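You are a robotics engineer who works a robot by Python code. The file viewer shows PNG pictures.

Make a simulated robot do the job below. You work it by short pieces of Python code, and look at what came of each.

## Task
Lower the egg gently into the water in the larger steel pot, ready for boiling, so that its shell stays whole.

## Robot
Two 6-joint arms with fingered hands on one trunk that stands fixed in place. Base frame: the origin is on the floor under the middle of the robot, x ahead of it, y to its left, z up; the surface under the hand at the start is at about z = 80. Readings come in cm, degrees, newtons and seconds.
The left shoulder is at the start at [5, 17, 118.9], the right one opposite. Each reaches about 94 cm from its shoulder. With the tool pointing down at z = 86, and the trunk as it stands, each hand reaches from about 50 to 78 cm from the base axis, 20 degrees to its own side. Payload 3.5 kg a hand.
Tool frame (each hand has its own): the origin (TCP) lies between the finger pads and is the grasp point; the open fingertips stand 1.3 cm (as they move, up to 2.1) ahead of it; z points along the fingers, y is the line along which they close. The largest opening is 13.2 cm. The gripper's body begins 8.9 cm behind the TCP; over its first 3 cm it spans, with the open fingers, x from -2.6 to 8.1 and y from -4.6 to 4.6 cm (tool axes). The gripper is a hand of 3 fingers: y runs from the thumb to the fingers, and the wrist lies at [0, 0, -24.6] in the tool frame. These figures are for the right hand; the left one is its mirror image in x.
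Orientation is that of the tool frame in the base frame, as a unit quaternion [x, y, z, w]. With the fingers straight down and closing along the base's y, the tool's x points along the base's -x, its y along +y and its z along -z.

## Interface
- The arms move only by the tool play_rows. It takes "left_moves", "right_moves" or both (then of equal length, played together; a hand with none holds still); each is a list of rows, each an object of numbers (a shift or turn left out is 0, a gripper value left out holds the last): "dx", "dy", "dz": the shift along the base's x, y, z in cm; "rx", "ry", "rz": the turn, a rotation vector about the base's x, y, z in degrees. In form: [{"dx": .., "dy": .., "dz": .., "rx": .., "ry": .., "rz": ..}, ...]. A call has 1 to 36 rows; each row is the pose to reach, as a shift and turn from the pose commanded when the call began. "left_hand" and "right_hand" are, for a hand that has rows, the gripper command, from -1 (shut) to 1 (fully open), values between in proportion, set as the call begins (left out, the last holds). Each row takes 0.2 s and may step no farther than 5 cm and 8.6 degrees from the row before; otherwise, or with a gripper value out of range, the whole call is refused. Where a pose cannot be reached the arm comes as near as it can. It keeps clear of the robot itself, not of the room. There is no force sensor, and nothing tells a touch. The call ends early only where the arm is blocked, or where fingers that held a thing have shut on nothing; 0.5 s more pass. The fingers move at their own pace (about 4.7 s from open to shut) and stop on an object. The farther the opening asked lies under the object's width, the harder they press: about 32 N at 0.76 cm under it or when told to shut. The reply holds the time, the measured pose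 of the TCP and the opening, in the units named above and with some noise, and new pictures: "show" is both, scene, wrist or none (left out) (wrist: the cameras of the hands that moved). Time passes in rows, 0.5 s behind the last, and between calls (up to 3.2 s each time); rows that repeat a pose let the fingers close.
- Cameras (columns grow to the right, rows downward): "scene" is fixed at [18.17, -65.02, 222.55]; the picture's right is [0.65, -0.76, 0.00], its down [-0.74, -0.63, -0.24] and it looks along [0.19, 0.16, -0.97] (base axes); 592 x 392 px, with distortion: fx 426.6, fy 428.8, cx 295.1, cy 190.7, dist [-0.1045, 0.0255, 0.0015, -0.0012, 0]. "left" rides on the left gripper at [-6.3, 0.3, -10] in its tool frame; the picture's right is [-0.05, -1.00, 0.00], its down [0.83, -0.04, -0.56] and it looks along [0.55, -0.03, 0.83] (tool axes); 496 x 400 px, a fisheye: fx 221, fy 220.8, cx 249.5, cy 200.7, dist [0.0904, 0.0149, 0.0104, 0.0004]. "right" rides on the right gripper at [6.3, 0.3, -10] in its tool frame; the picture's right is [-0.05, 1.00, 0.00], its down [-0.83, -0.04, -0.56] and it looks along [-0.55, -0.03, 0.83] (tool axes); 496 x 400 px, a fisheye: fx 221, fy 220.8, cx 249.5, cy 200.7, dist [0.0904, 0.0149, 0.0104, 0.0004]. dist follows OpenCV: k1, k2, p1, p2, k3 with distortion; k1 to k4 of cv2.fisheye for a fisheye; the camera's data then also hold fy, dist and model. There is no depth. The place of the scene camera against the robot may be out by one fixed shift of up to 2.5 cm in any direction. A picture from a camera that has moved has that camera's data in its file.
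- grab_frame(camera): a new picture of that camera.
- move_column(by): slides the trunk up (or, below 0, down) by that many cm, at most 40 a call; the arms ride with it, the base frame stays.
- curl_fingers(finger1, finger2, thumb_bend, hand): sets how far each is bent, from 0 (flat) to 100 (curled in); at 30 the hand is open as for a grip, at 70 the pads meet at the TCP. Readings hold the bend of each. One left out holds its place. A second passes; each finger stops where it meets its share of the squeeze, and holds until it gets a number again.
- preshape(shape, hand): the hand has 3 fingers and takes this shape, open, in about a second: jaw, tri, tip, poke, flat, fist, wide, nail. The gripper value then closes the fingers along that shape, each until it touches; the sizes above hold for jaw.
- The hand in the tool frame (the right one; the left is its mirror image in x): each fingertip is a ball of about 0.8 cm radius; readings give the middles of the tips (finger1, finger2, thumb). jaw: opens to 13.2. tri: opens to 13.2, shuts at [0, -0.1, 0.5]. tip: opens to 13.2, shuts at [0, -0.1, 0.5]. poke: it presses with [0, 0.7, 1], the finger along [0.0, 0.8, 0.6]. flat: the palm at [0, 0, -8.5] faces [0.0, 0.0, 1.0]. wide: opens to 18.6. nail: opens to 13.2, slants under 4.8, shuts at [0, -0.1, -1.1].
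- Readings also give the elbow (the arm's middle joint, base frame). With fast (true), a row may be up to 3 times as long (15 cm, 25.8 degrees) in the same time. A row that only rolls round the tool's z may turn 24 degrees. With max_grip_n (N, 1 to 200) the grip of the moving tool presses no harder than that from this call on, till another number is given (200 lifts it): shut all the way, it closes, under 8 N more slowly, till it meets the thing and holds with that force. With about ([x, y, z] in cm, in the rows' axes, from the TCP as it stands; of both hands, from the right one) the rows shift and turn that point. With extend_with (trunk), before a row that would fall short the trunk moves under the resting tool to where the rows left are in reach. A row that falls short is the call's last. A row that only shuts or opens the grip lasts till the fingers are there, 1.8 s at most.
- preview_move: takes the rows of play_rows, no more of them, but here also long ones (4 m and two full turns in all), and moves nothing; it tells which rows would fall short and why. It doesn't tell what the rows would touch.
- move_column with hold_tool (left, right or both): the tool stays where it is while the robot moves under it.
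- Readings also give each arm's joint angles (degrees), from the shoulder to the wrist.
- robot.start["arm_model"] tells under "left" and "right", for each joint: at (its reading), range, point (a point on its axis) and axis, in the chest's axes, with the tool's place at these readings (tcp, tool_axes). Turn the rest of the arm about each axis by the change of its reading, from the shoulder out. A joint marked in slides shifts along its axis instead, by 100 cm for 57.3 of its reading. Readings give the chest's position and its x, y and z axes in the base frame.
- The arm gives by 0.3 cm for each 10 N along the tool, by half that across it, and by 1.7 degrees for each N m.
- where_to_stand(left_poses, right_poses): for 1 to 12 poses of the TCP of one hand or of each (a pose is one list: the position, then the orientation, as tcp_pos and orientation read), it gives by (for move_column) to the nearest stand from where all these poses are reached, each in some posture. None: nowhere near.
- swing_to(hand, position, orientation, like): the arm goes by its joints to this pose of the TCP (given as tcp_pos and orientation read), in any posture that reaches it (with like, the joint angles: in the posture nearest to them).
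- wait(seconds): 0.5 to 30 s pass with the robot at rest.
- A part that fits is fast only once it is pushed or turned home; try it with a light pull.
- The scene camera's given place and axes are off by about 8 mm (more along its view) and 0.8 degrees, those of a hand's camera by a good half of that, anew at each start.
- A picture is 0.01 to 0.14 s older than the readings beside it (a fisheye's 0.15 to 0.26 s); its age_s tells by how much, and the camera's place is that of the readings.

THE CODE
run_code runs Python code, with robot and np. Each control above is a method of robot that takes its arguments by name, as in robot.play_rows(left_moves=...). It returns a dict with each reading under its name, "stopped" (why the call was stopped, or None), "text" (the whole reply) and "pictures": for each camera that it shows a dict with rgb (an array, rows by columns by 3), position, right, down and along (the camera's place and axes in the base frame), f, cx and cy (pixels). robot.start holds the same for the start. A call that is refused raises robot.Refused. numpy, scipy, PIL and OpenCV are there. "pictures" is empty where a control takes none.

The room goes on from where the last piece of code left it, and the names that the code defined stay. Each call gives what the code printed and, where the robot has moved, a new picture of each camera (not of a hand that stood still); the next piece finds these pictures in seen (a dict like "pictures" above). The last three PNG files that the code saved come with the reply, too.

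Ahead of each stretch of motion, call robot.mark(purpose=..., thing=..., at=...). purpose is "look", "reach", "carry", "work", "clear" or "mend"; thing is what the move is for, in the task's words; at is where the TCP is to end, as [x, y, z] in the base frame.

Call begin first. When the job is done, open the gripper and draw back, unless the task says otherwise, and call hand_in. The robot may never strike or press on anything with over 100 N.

Request:
begin()

```text
The code runs in /workdir/runs/start0.
clock: 0.0
left_tcp_pos: [58.7, -7.84, 117.27]
left_orientation: [0.001, 1.0, 0.001, 0.0]
left_opening: 13.19
left_shape: jaw
left_bend: [30.0, 30.0, 30.0]
left_fingertips: [[-1.18, 7.45, 0.54], [1.19, 7.46, 0.48], [-0.04, -7.47, 0.35]]
left_joint angles: [-24.6, 111.4, 0.0, 12.3, 0.0, -111.4, 114.6]
left_elbow: [50.19, -3.74, 138.57]
right_tcp_pos: [44.19, -50.38, 116.32]
right_orientation: [0.0, 1.0, -0.001, 0.0]
right_opening: 13.18
right_shape: jaw
right_bend: [30.0, 30.0, 30.0]
right_fingertips: [[1.2, 7.43, 0.48], [-1.18, 7.43, 0.53], [-0.02, -7.46, 0.43]]
right_joint angles: [40.3, 113.4, 0.0, 8.0, -0.1, -113.3, -130.3]
right_elbow: [37.15, -44.33, 136.92]
trunk travel left (down, up): [-67.4, 3.6]
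chest position: [-0.07, -0.08, 118.8]
chest axes: [[1.0, 0.0, -0.0001], [0.0, 1.0, 0.0007], [0.0001, -0.0007, 1.0]]
at 0 s; pictures: scene, right, left
```

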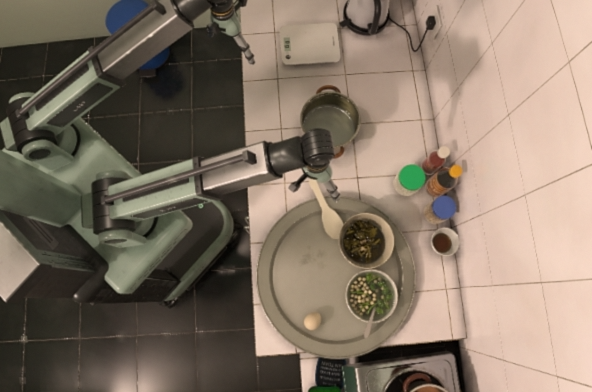

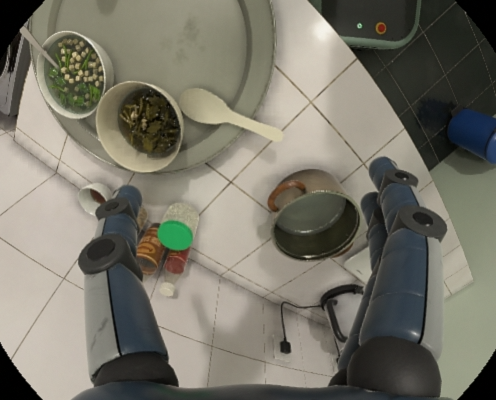

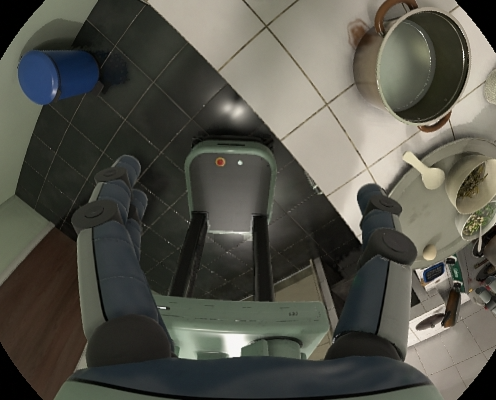

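```python
import cv2
from PIL import Image
S=robot.start
print(S.keys())
P=S['pictures']
for k,v in P.items():
    print(k,{a:b for a,b in v.items() if a!='rgb'})
    Image.fromarray(v['rgb']).resize((v['rgb'].shape[1]*3,v['rgb'].shape[0]*3),Image.BICUBIC).save(k+'.png')
print(S['arm_model'])
```

```text
dict_keys(['stopped', 'text', 'clock', 'left_tcp_pos', 'left_orientation', 'left_opening', 'left_shape', 'left_bend', 'left_fingertips', 'left_joint angles', 'left_elbow', 'right_tcp_pos', 'right_orientation', 'right_opening', 'right_shape', 'right_bend', 'right_fingertips', 'right_joint angles', 'right_elbow', 'trunk travel left (down, up)', 'chest position', 'chest axes', 'pictures', 'arm_model'])
scene {'position': array([ 18.17, -65.02, 222.55]), 'right': array([ 0.65, -0.76,  0.  ]), 'down': array([-0.737 , -0.6304, -0.2439]), 'along': array([ 0.1853,  0.1585, -0.9698]), 'f': 426.6, 'cx': 295.1, 'cy': 190.7, 'fy': 428.8, 'dist': array([-0.1045,  0.0255,  0.0015, -0.0012,  0.    ]), 'model': 'radial', 'age_s': 0.092}
right {'position': array([ 38.13, -50.15, 126.4 ]), 'right': array([5.120e-02, 9.987e-01, 2.000e-04]), 'down': array([ 0.8305, -0.0427,  0.5553]), 'along': array([ 0.5546, -0.0282, -0.8316]), 'f': 221.0, 'cx': 249.5, 'cy': 200.7, 'fy': 220.8, 'dist': array([0.0904, 0.0149, 0.0104, 0.0004]), 'model': 'fisheye', 'age_s': 0.189}
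left {'position': array([ 64.93,  -7.41, 127.35]), 'right': array([ 5.170e-02, -9.986e-01, -6.000e-04]), 'down': array([-0.8302, -0.0433,  0.5558]), 'along': array([-0.5551, -0.0282, -0.8313]), 'f': 221.0, 'cx': 249.5, 'cy': 200.7, 'fy': 220.8, 'dist': array([0.0904, 0.0149, 0.0104, 0.0004]), 'model': 'fisheye', 'age_s': 0.198}
{'left': {'at': [-24.64, 111.37, 0.01, 12.35, 0.0, -111.37, 114.64], 'range': [[-107.0, 107.0], [38.0, 138.0], [0.0, 0.0], [0.0, 16.0], [-164.0, 164.0], [-115.0, 115.0], [-172.0, 172.0]], 'point': [[4.99, 17.07, -12.94], [4.99, 17.08, 0.06], [30.39, 5.44, 11.0], [50.32, -3.7, 19.59], [50.32, -3.7, 19.59], [58.78, -7.58, 23.24], [58.78, -7.58, 16.74]], 'axis': [[-0.0001, 0.0007, 1.0], [-0.4169, -0.9089, 0.0006], [0.0, 0.0, 0.0], [0.8464, -0.388, 0.3647], [-0.8464, 0.388, -0.3647], [-0.4169, -0.9089, 0.0006], [-0.0001, 0.0007, 1.0]], 'slides': [False, False, False, True, False, False, False], 'tcp': [58.78, -7.59, -1.4], 'tool_axes': [[-1.0, 0.0, -0.0001], [0.0, 1.0, -0.0007], [0.0001, -0.0007, -1.0]]}, 'right': {'at': [40.26, 113.35, 0.0, 8.02, -0.05, -113.27, -130.27], 'range': [[-107.0, 107.0], [38.0, 138.0], [0.0, 0.0], [0.0, 16.0], [-164.0, 164.0], [-115.0, 115.0], [-172.0, 172.0]], 'point': [[4.99, -16.93, -12.92], [4.99, -16.92, 0.08], [26.01, -34.71, 11.99], [37.22, -44.2, 18.33], [37.22, -44.2, 18.33], [44.22, -50.13, 22.3], [44.23, -50.14, 15.8]], 'axis': [[0.0001, -0.0007, -1.0], [-0.6462, -0.7631, 0.0005], [0.0, 0.0, 0.0], [0.7006, -0.593, 0.3968], [0.7006, -0.593, 0.3968], [-0.6465, -0.7629, 0.0013], [0.0006, -0.0023, -1.0]], 'slides': [False, False, False, True, False, False, False], 'tcp': [44.24, -50.19, -2.33], 'tool_axes': [[-1.0, 0.0002, -0.0006], [0.0002, 1.0, -0.0023], [0.0006, -0.0023, -1.0]]}}
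at 0 s; pictures: scene.png, right.png, left.png
```

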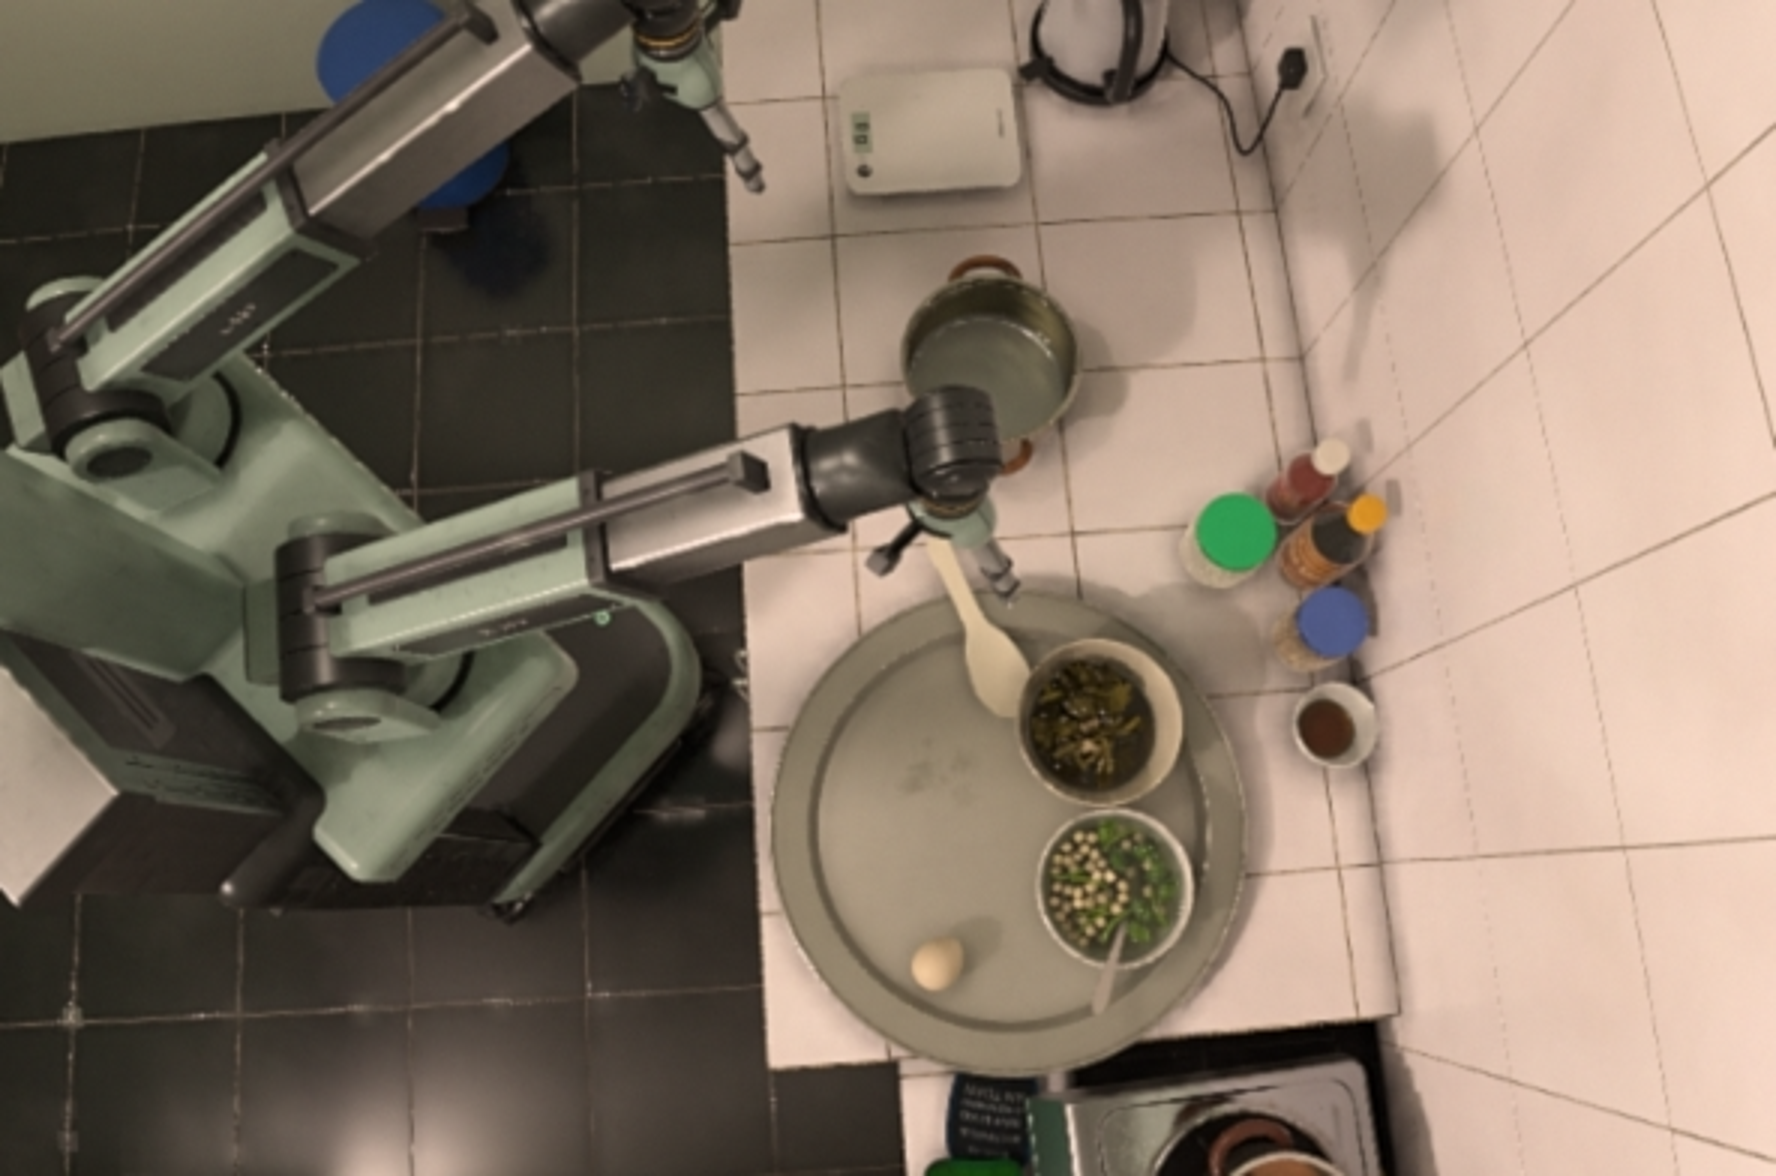

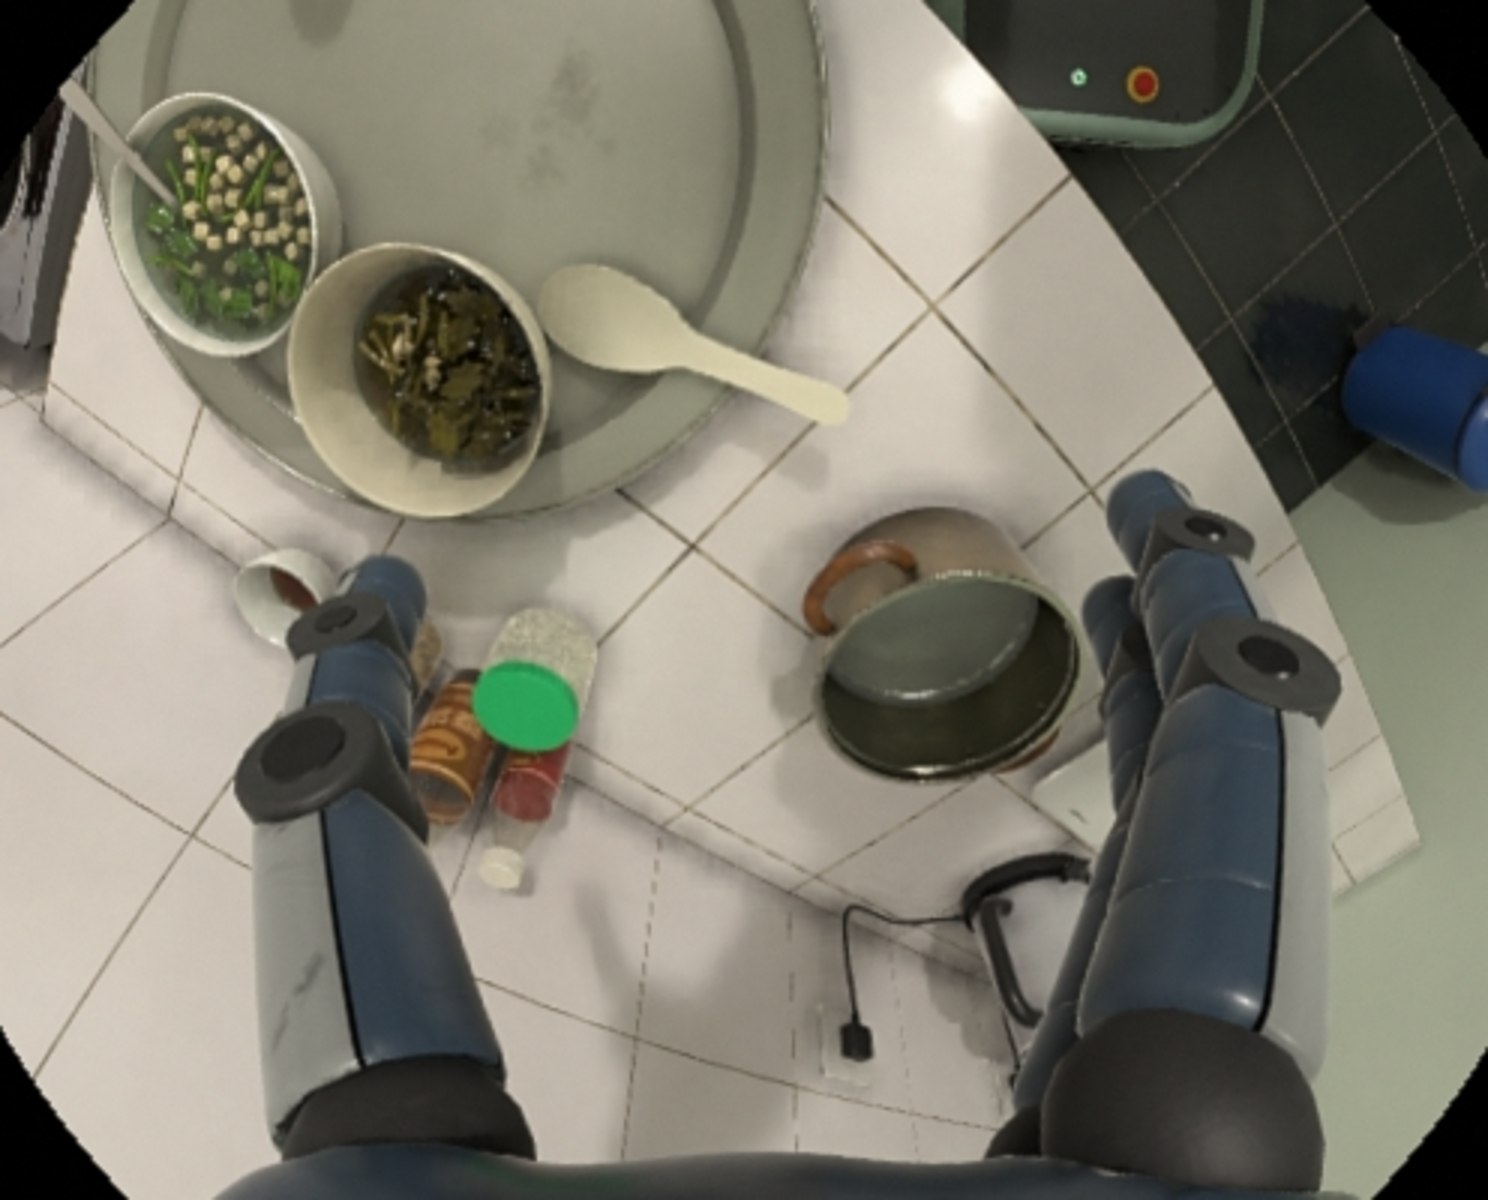

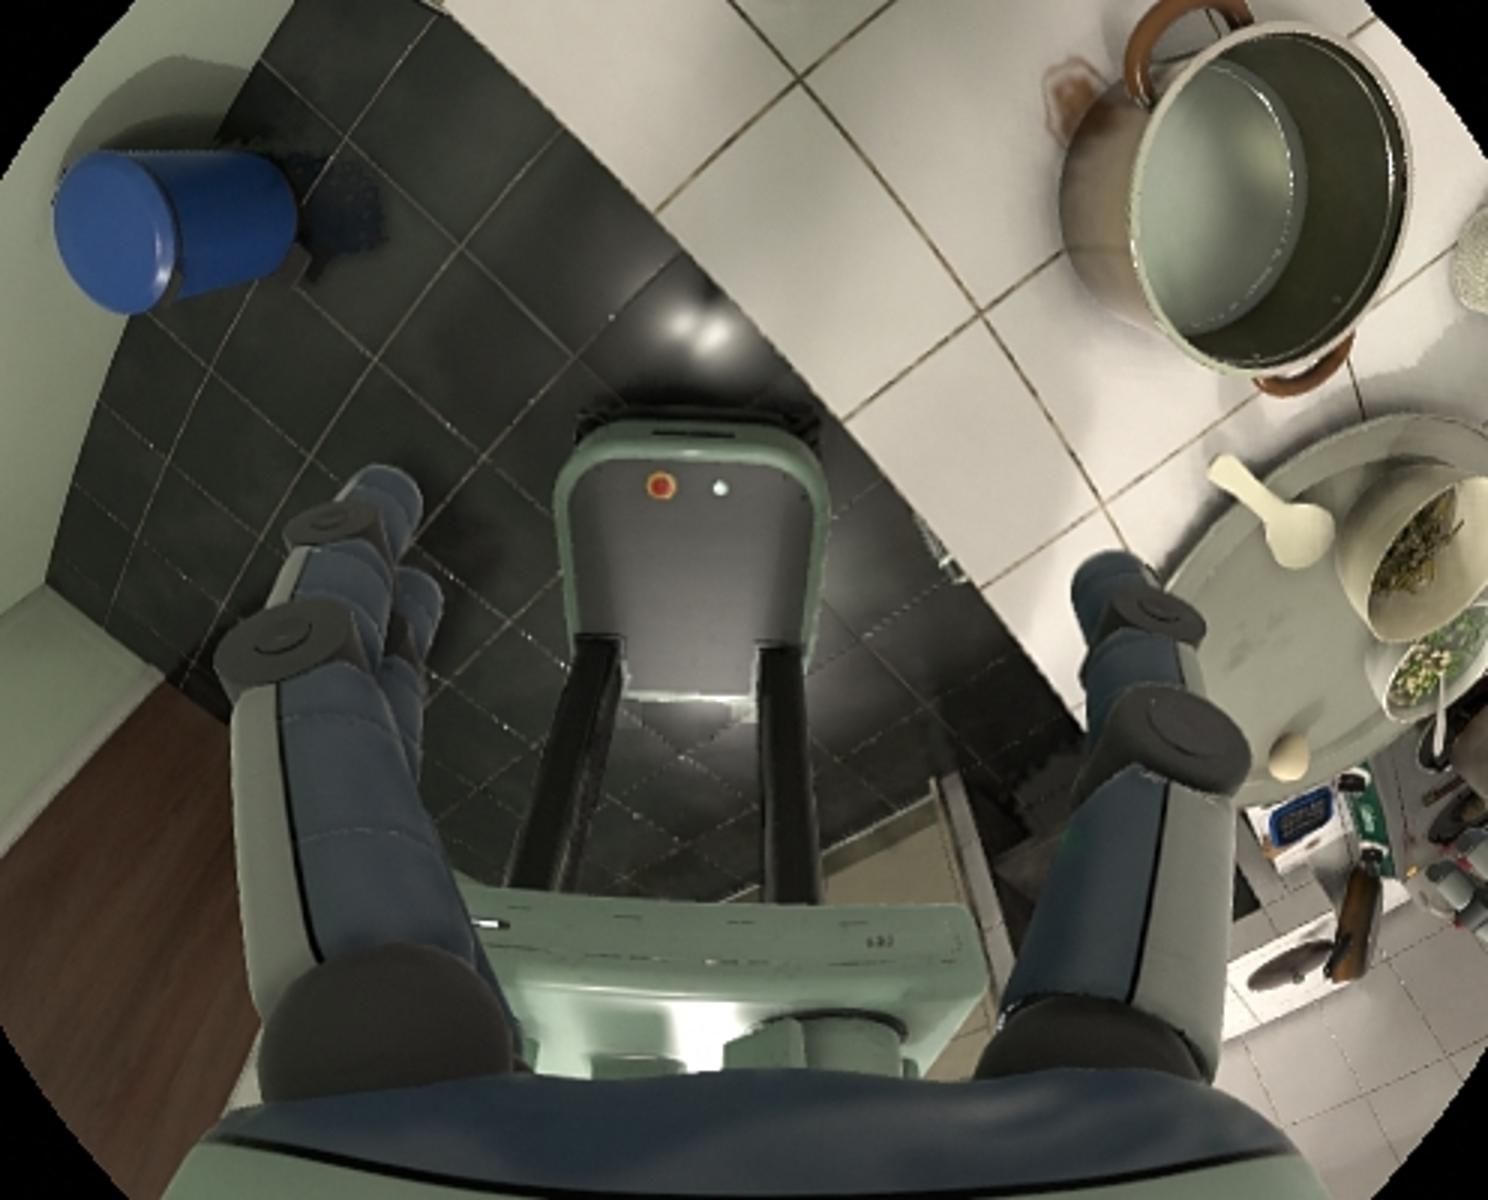

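```python
from scipy.spatial.transform import Rotation as R
from scipy.optimize import least_squares
def KM(c): return np.array([[c['f'],0,c['cx']],[0,c['fy'],c['cy']],[0,0,1.]])
def ray(c,u,v):
    p=np.array([[[u,v]]],float)
    if c['model']=='fisheye': q=cv2.fisheye.undistortPoints(p,KM(c),np.array(c['dist'],float))[0,0]
    else: q=cv2.undistortPoints(p,KM(c),np.array(c['dist'],float))[0,0]
    d=q[0]*c['right']+q[1]*c['down']+c['along']
    return d/np.linalg.norm(d)
def onz(c,u,v,z):
    d=ray(c,u,v); return c['position']+d*(z-c['position'][2])/d[2]
def proj(c,X):
    X=np.atleast_2d(X)-c['position']
    Y=np.stack([X@c['right'],X@c['down'],X@c['along']],1)
    if c['model']=='fisheye':
        r=np.hypot(Y[:,0],Y[:,1]); th=np.arctan2(r,Y[:,2]); k=c['dist']
        td=th*(1+k[0]*th**2+k[1]*th**4+k[2]*th**6+k[3]*th**8)
        return np.stack([c['f']*td*Y[:,0]/r+c['cx'],c['fy']*td*Y[:,1]/r+c['cy']],1)
    return cv2.projectPoints(Y,np.zeros(3),np.zeros(3),KM(c),np.array(c['dist'],float))[0][:,0]
def tri(obs):
    A=np.zeros((3,3));b=np.zeros(3)
    for c,u,v in obs:
        d=ray(c,u,v);M=np.eye(3)-np.outer(d,d);A+=M;b+=M@c['position']
    X=np.linalg.solve(A,b)
    return X,[np.linalg.norm(np.cross(X-c['position'],ray(c,u,v))) for c,u,v in obs]
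def crop(c,x0,y0,x1,y1,s,name):
    im=c['rgb'] if isinstance(c,dict) else c
    Image.fromarray(im[y0:y1,x0:x1]).resize(((x1-x0)*s,(y1-y0)*s),Image.BICUBIC).save(name)
def avg(cam,n=6):
    fs=[robot.grab_frame(camera=cam)['pictures'][cam] for _ in range(n)]
    c=dict(fs[-1]); c['rgb']=np.mean([f['rgb'].astype(float) for f in fs],0).round().astype(np.uint8)
    for k in ['position','right','down','along']: c[k]=np.mean([f[k] for f in fs],0)
    return c
sc,rc,lc=avg('scene'),avg('right'),avg('left')
t=lambda u,v:((u+.5)/3-.5,(v+.5)/3-.5)
print('egg',tri([(sc,*t(937,963)),(lc,*t(1289,757))]))
print('green lid',tri([(sc,*t(1235,532)),(rc,*t(526,706))]))
print('spoon tip',tri([(lc,*t(1217,462)),(rc,*t(850,408))]))
print('tile',tri([(lc,*t(980,314)),(rc,*t(1091,492)),(sc,*t(844,387))]))
print('tile',tri([(lc,*t(1102,503)),(rc,*t(934,305)),(sc,*t(855,545))]))
crop(sc,280,330,480,392,8,'a.png')
crop(lc,396,200,496,360,8,'b.png')
crop(sc,280,70,380,170,10,'c.png')
```

```text
egg (array([ 16.52816538, -73.81750307,  83.07495724]), [np.float64(0.2711634903468268), np.float64(0.2711634903468352)])
green lid (array([ 71.82998776, -69.27911869,  89.20309636]), [np.float64(0.13521456430365314), np.float64(0.13521456430364873)])
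spoon tip (array([ 51.18001286, -44.20705966,  84.29289264]), [np.float64(0.07071764918668216), np.float64(0.07071764918666873)])
tile (array([ 59.09182934, -23.70372724,  80.98483628]), [np.float64(0.2738965400662824), np.float64(0.46411650030268603), np.float64(0.3562178806281667)])
tile (array([ 45.27305596, -37.48966029,  80.66355908]), [np.float64(0.08275563938647253), np.float64(0.5677038133502539), np.float64(0.5619735952318069)])
at 0 s; pictures: a.png, b.png, c.png
```

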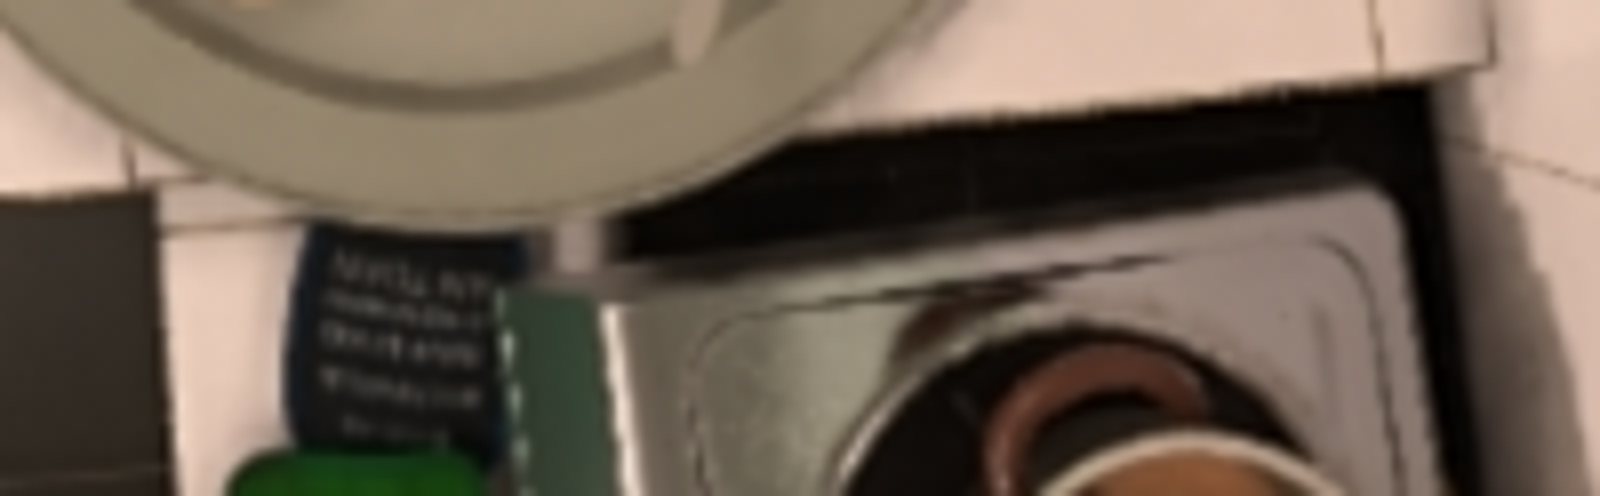

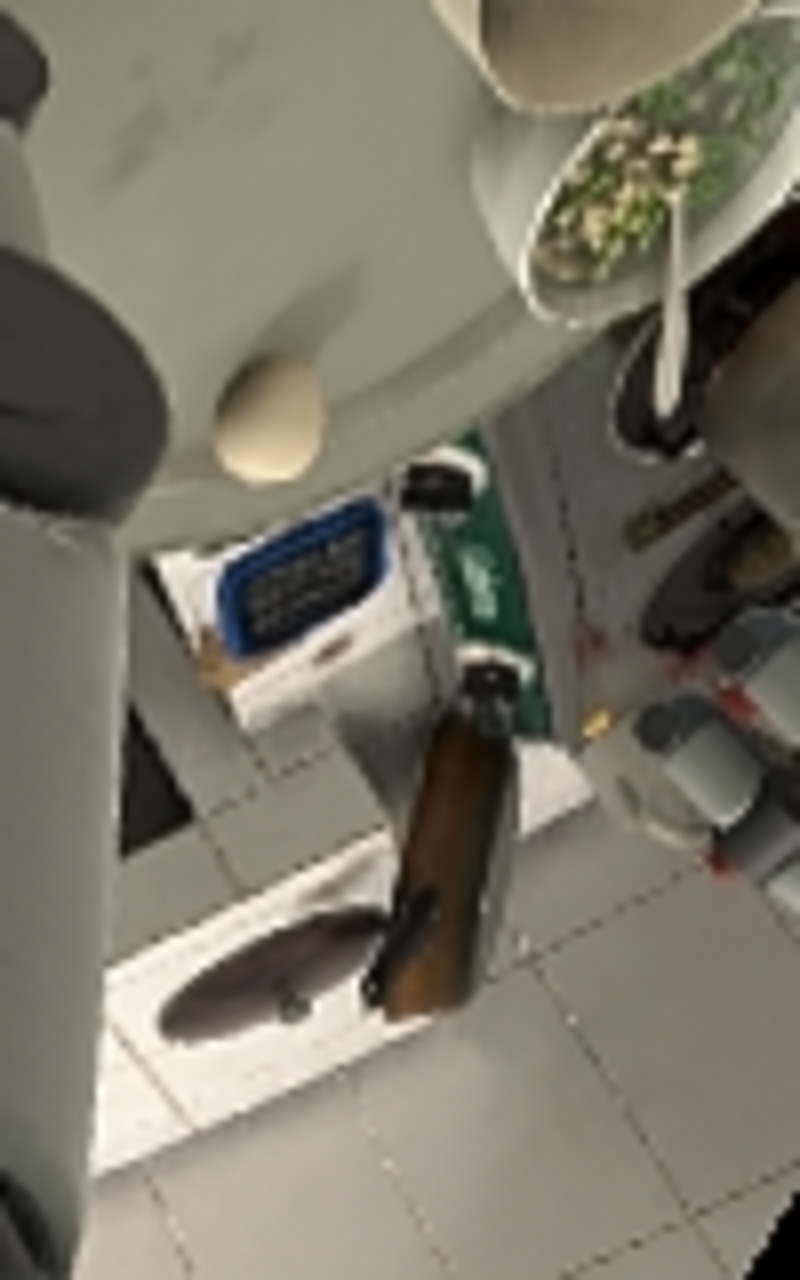

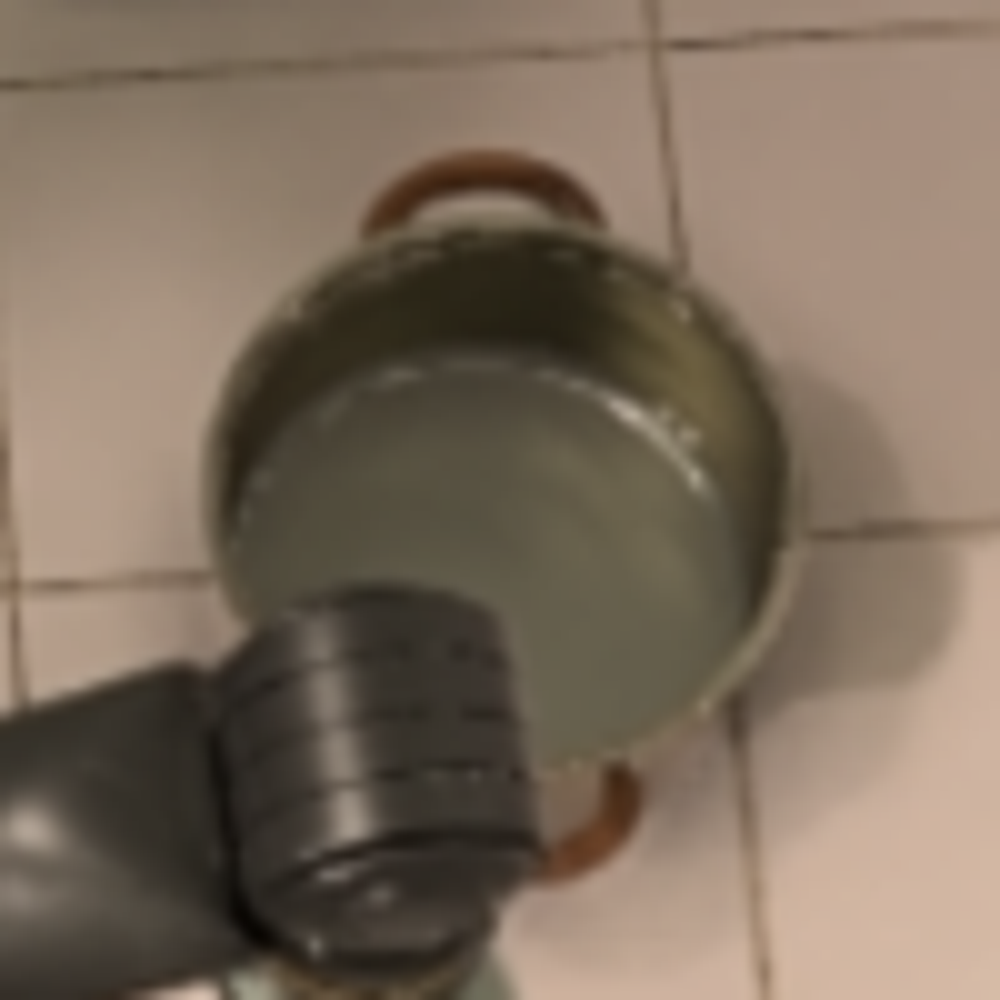

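```python
crop(rc,260,160,370,270,10,'a.png')
crop(lc,346,0,476,140,9,'b.png')
crop(sc,292,301,332,341,20,'c.png')
```

```text
at 0 s; pictures: a.png, b.png, c.png
```

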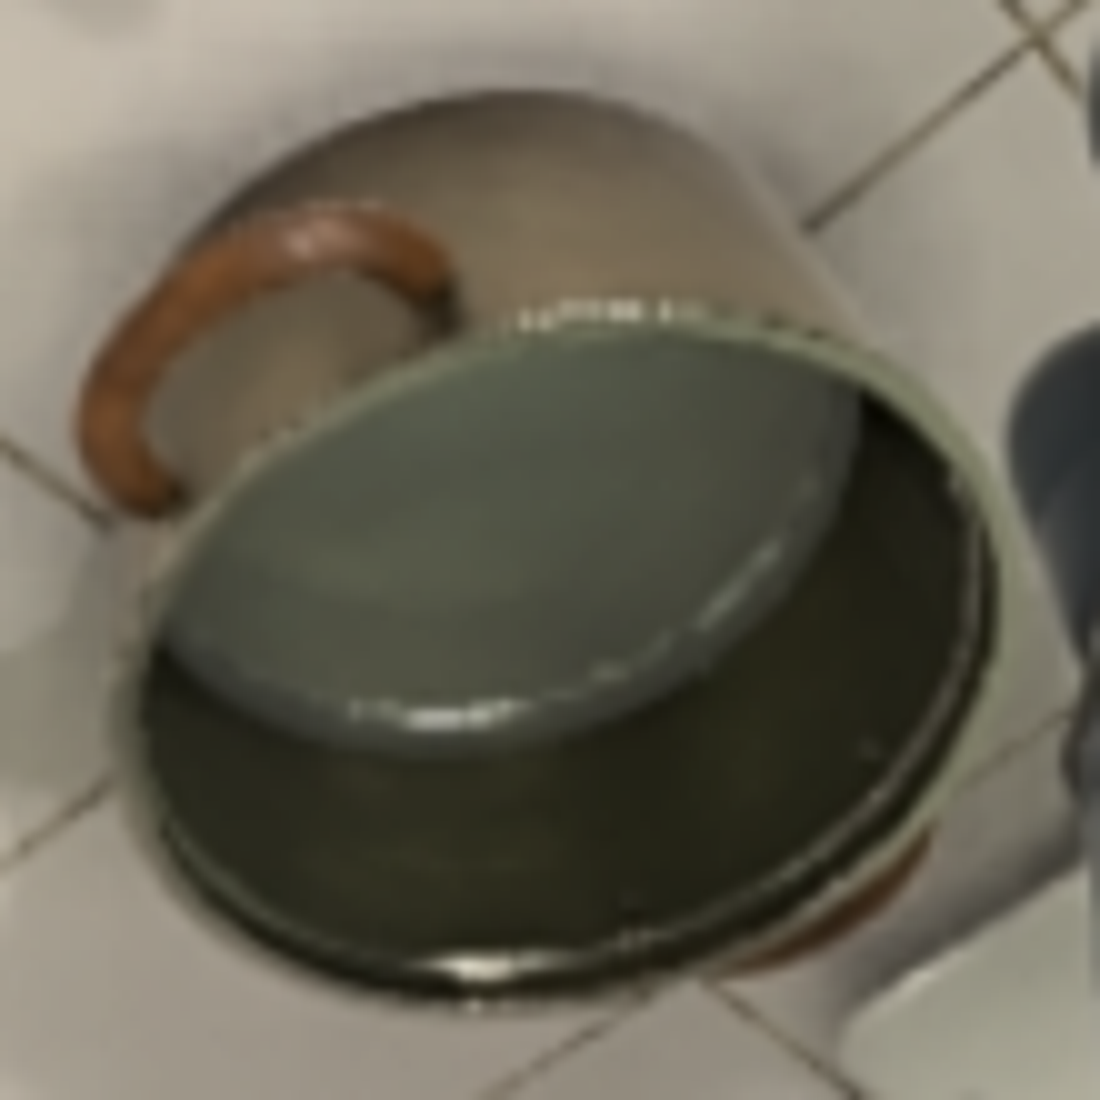

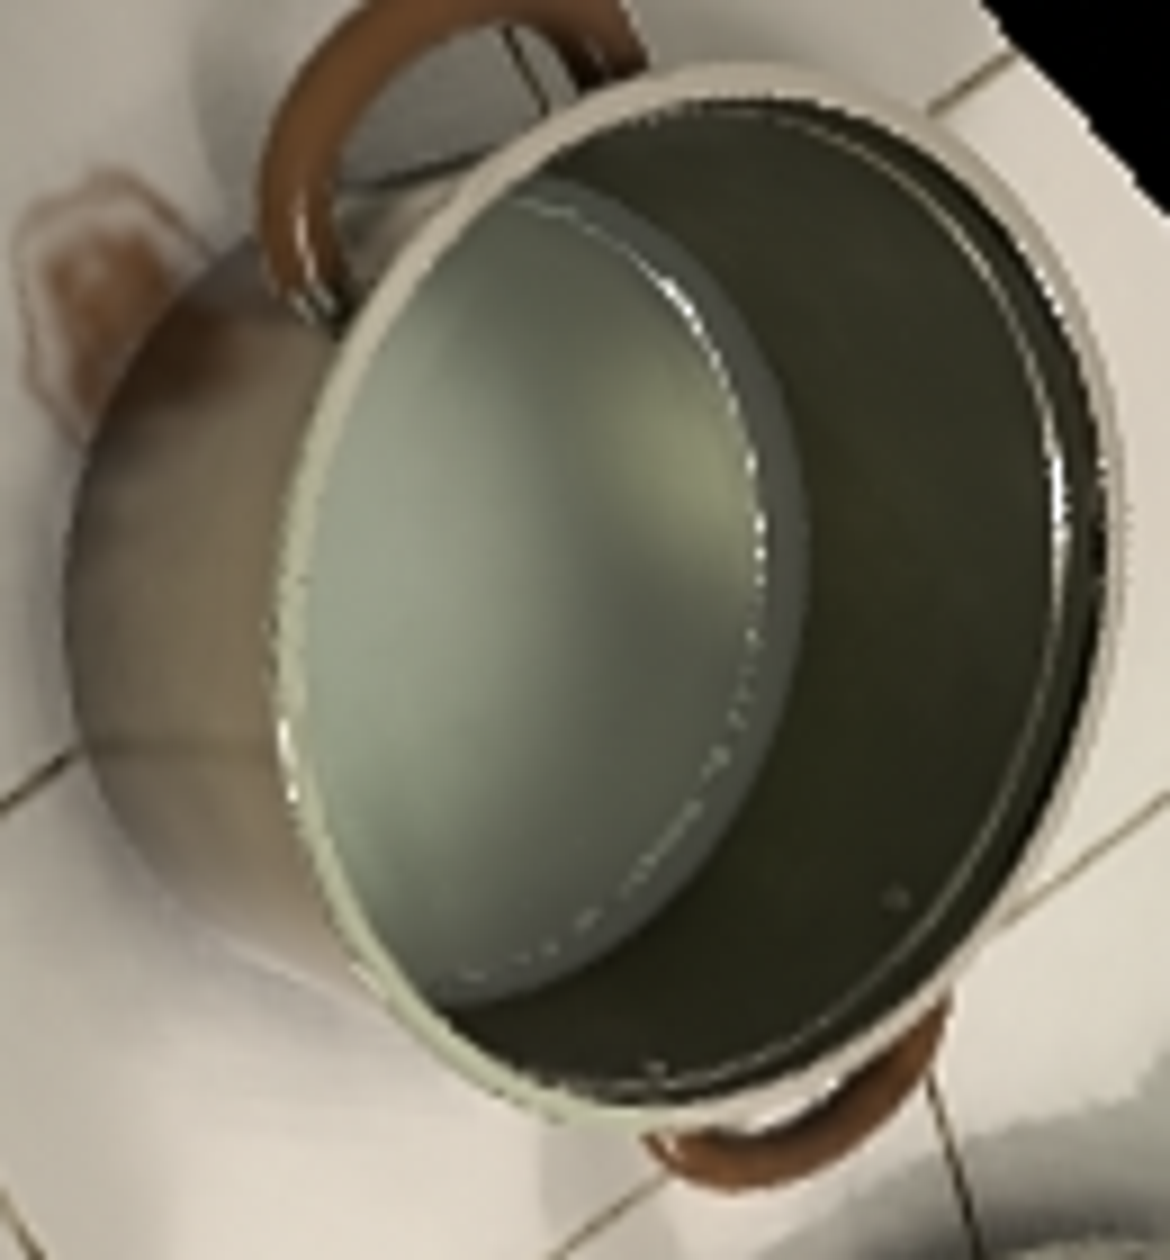

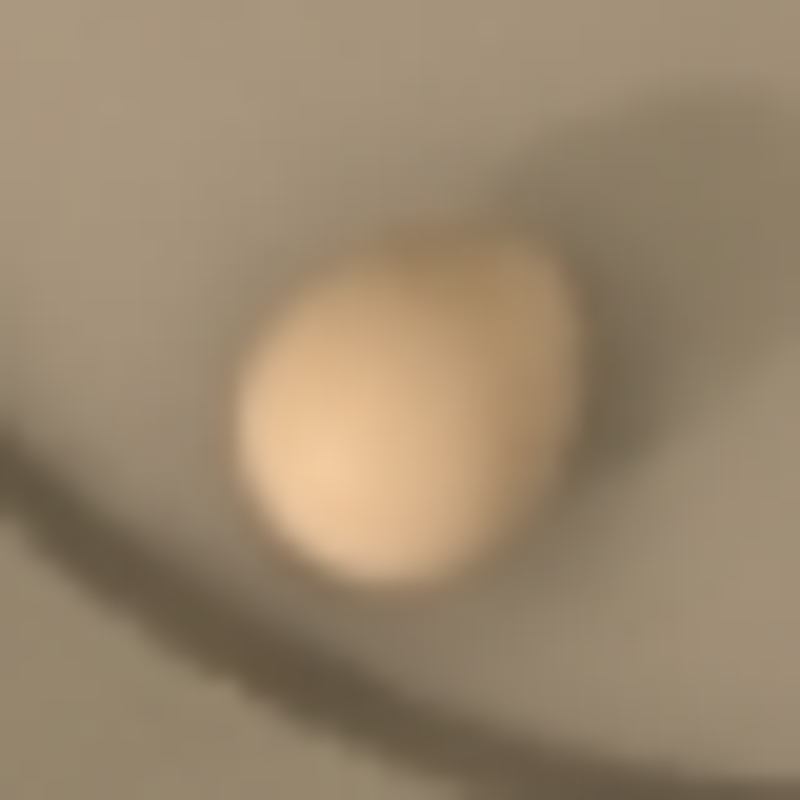

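```python
def un(pts,x0,y0,s): return [((u+.5)/s-.5+x0,(v+.5)/s-.5+y0) for u,v in pts]
rimR=un([(165,622),(250,490),(400,392),(560,340),(700,335),(860,385),(960,480),(1000,600),(975,740),(900,845),(750,950),(600,995),(450,1003),(300,958),(185,860),(140,720)],260,160,10)
rimL=un([(530,172),(620,118),(730,97),(850,112),(950,175),(1040,295),(1100,450),(1105,600),(1060,770),(980,915),(870,1025),(750,1090),(630,1108),(520,1075),(430,1000),(340,870),(305,700),(312,540),(360,385),(440,265)],346,0,9)
rimS=un([(222,500),(260,360),(370,260),(490,235),(620,258),(730,345),(788,480),(765,610),(690,710),(600,750)],280,70,10)
watR=un([(165,652),(250,718),(350,750),(450,760),(570,738),(700,678),(790,590),(845,490),(862,410)],260,160,10)
watL=un([(545,175),(630,202),(710,270),(775,380),(808,520),(795,670),(740,800),(660,905),(560,985),(450,1010)],346,0,9)
watS=un([(240,490),(300,410),(390,360),(480,345),(590,365),(690,430),(745,530),(755,600)],280,70,10)
def fitc(sets,x0):
    def res(p):
        r=[]
        for c,pts in sets:
            for u,v in pts:
                X=onz(c,u,v,p[2]); r.append(np.hypot(X[0]-p[0],X[1]-p[1])-p[3])
        return r
    s=least_squares(res,x0); return s.x.round(2),np.std(s.fun).round(2)
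print('rim',fitc([(rc,rimR),(lc,rimL),(sc,rimS)],[68,-32,90,9]))
print('rim hands',fitc([(rc,rimR),(lc,rimL)],[68,-32,90,9]))
print('water',fitc([(rc,watR),(lc,watL),(sc,watS)],[68,-32,85,9]))
print('water',fitc([(rc,watR),(lc,watL)],[68,-32,85,9]))
print('tile',tri([(lc,*t(980,314)),(rc,*t(1091,492))]))
print('tile',tri([(lc,*t(1102,503)),(rc,*t(934,305))]))
for p in un([(238,430),(270,310),(360,245),(470,215),(560,255),(590,360),(560,470),(480,560),(390,590),(280,540)],292,301,20): print(onz(sc,*p,83).round(2))
# stove pot
for z in (75,85,95): print(z,[onz(sc,*p,z).round(1) for p in un([(1035,495),(1100,455),(1190,435),(1280,455),(1345,495)],280,330,8)])
q=[0,1,0,0]
print(robot.where_to_stand(right_poses=[[16.5,-73.8,82.5]+q,[16.5,-73.8,100]+q,[67,-34,100]+q,[67,-34,82.5]+q]))
```

```text
rim (array([ 69.18, -36.8 ,  91.87,   9.33]), np.float64(0.35))
rim hands (array([ 69.17, -36.87,  91.84,   9.3 ]), np.float64(0.37))
water (array([ 69.26, -36.74,  83.  ,   9.47]), np.float64(0.37))
water (array([ 69.22, -36.87,  83.35,   9.17]), np.float64(0.41))
tile (array([ 59.05874074, -23.89811886,  80.78270713]), [np.float64(0.31683683613921826), np.float64(0.316836836139245)])
tile (array([ 45.11327051, -37.86623182,  80.1934034 ]), [np.float64(0.1482551491625775), np.float64(0.14825514916257623)])
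[ 14.24 -71.86  83.  ]
[ 15.97 -71.06  83.  ]
[ 17.65 -71.5   83.  ]
[ 19.14 -72.53  83.  ]
[ 19.59 -74.02  83.  ]
[ 18.66 -75.41  83.  ]
[ 17.06 -76.13  83.  ]
[ 15.2  -76.05  83.  ]
[ 13.93 -75.27  83.  ]
[ 13.39 -73.46  83.  ]
75 [array([  19.4, -113.1,   75. ]), array([  22.4, -114.2,   75. ]), array([  25.4, -116.7,   75. ]), array([  27.1, -120.1,   75. ]), array([  27.6, -123.2,   75. ])]
85 [array([  19.3, -109.8,   85. ]), array([  22.1, -110.9,   85. ]), array([  24.9, -113.2,   85. ]), array([  26.5, -116.4,   85. ]), array([  26.9, -119.2,   85. ])]
95 [array([  19.3, -106.6,   95. ]), array([  21.8, -107.6,   95. ]), array([  24.4, -109.7,   95. ]), array([  25.9, -112.6,   95. ]), array([  26.3, -115.3,   95. ])]
{'stopped': None, 'text': 'by: 0.0', 'by': 0.0, 'pictures': {}}
at 0 s; pictures: scene
```

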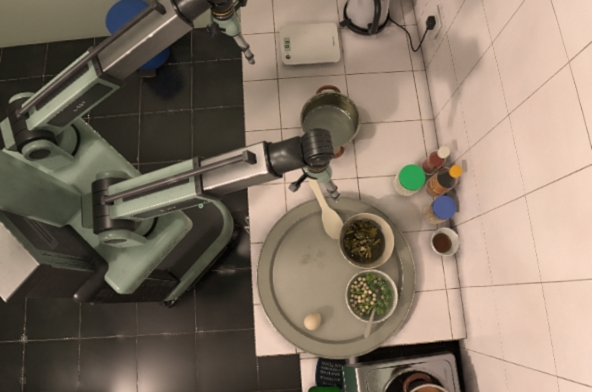

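```python
def ease(n):
    s=np.arange(1,n+1)/n
    return (1-np.cos(np.pi*s))/2
def line(d,n,rot=(0,0,0)):
    return [dict(dx=float(d[0]*s),dy=float(d[1]*s),dz=float(d[2]*s),rx=float(rot[0]*s),ry=float(rot[1]*s),rz=float(rot[2]*s)) for s in ease(n)]
cmd=np.array(S['right_tcp_pos'],float)
tgt=np.array([16.5,-73.6,97.])
rows=line(tgt-cmd,16)
pv=robot.preview_move(right_moves=rows); print(pv)
```

```text
{'stopped': None, 'text': 'every row is in reach\nright fingertips at the last pose, as now bent (base frame): [[15.4, -66.1, 96.6], [17.8, -66.1, 96.6], [16.6, -81.0, 96.8]]', 'every row is in reach': '', 'right fingertips at the last pose, as now bent (base frame)': [[15.4, -66.1, 96.6], [17.8, -66.1, 96.6], [16.6, -81.0, 96.8]], 'pictures': {}}
at 0 s; pictures: scene
```

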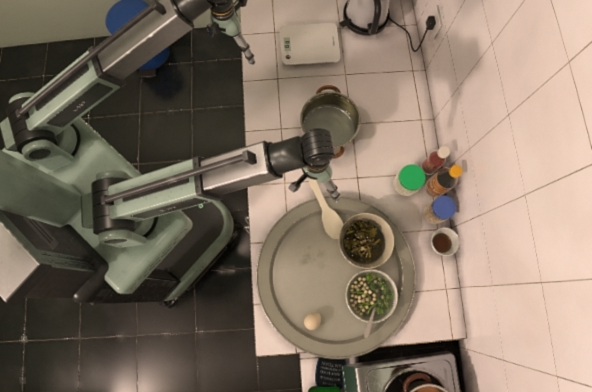

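```python
robot.mark(purpose="reach",thing="egg",at=[16.5,-73.7,83.5])
r=robot.play_rows(right_moves=rows,right_hand=0.25)
cmd=tgt.copy()
print(r['text'])
rc1=avg('right'); sc1=avg('scene')
crop(rc1,0,0,496,400,3,'a.png'); crop(sc1,240,60,480,392,4,'b.png')
```

```text
clock: 4.5
left_tcp_pos: [58.77, -7.72, 117.28]
left_orientation: [0.001, 1.0, 0.002, 0.0]
left_opening: 13.19
left_shape: jaw
left_bend: [30.0, 30.0, 30.0]
left_fingertips: [[-1.18, 7.45, 0.54], [1.19, 7.46, 0.48], [-0.04, -7.47, 0.35]]
left_joint angles: [-24.7, 111.4, 0.0, 12.3, 0.0, -111.4, 114.7]
left_elbow: [50.19, -3.74, 138.57]
right_tcp_pos: [16.52, -73.4, 97.24]
right_orientation: [0.0, 1.0, 0.0, 0.0]
right_opening: 8.06
right_shape: jaw
right_bend: [45.0, 45.0, 46.0]
right_fingertips: [[1.24, 4.84, 0.53], [-1.19, 4.89, 0.58], [-0.02, -4.94, 0.39]]
right_joint angles: [78.4, 93.1, 0.0, 8.9, 0.0, -93.0, -168.4]
right_elbow: [14.54, -63.49, 121.22]
right joints allow a turn about the tool's z of: [340.0, 0.0]
trunk travel left (down, up): [-67.4, 3.6]
chest position: [-0.11, -0.11, 118.8]
chest axes: [[1.0, 0.0, 0.0002], [0.0, 1.0, 0.0009], [-0.0002, -0.0009, 1.0]]
at 4 s; pictures: scene, right, a.png, b.png
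```

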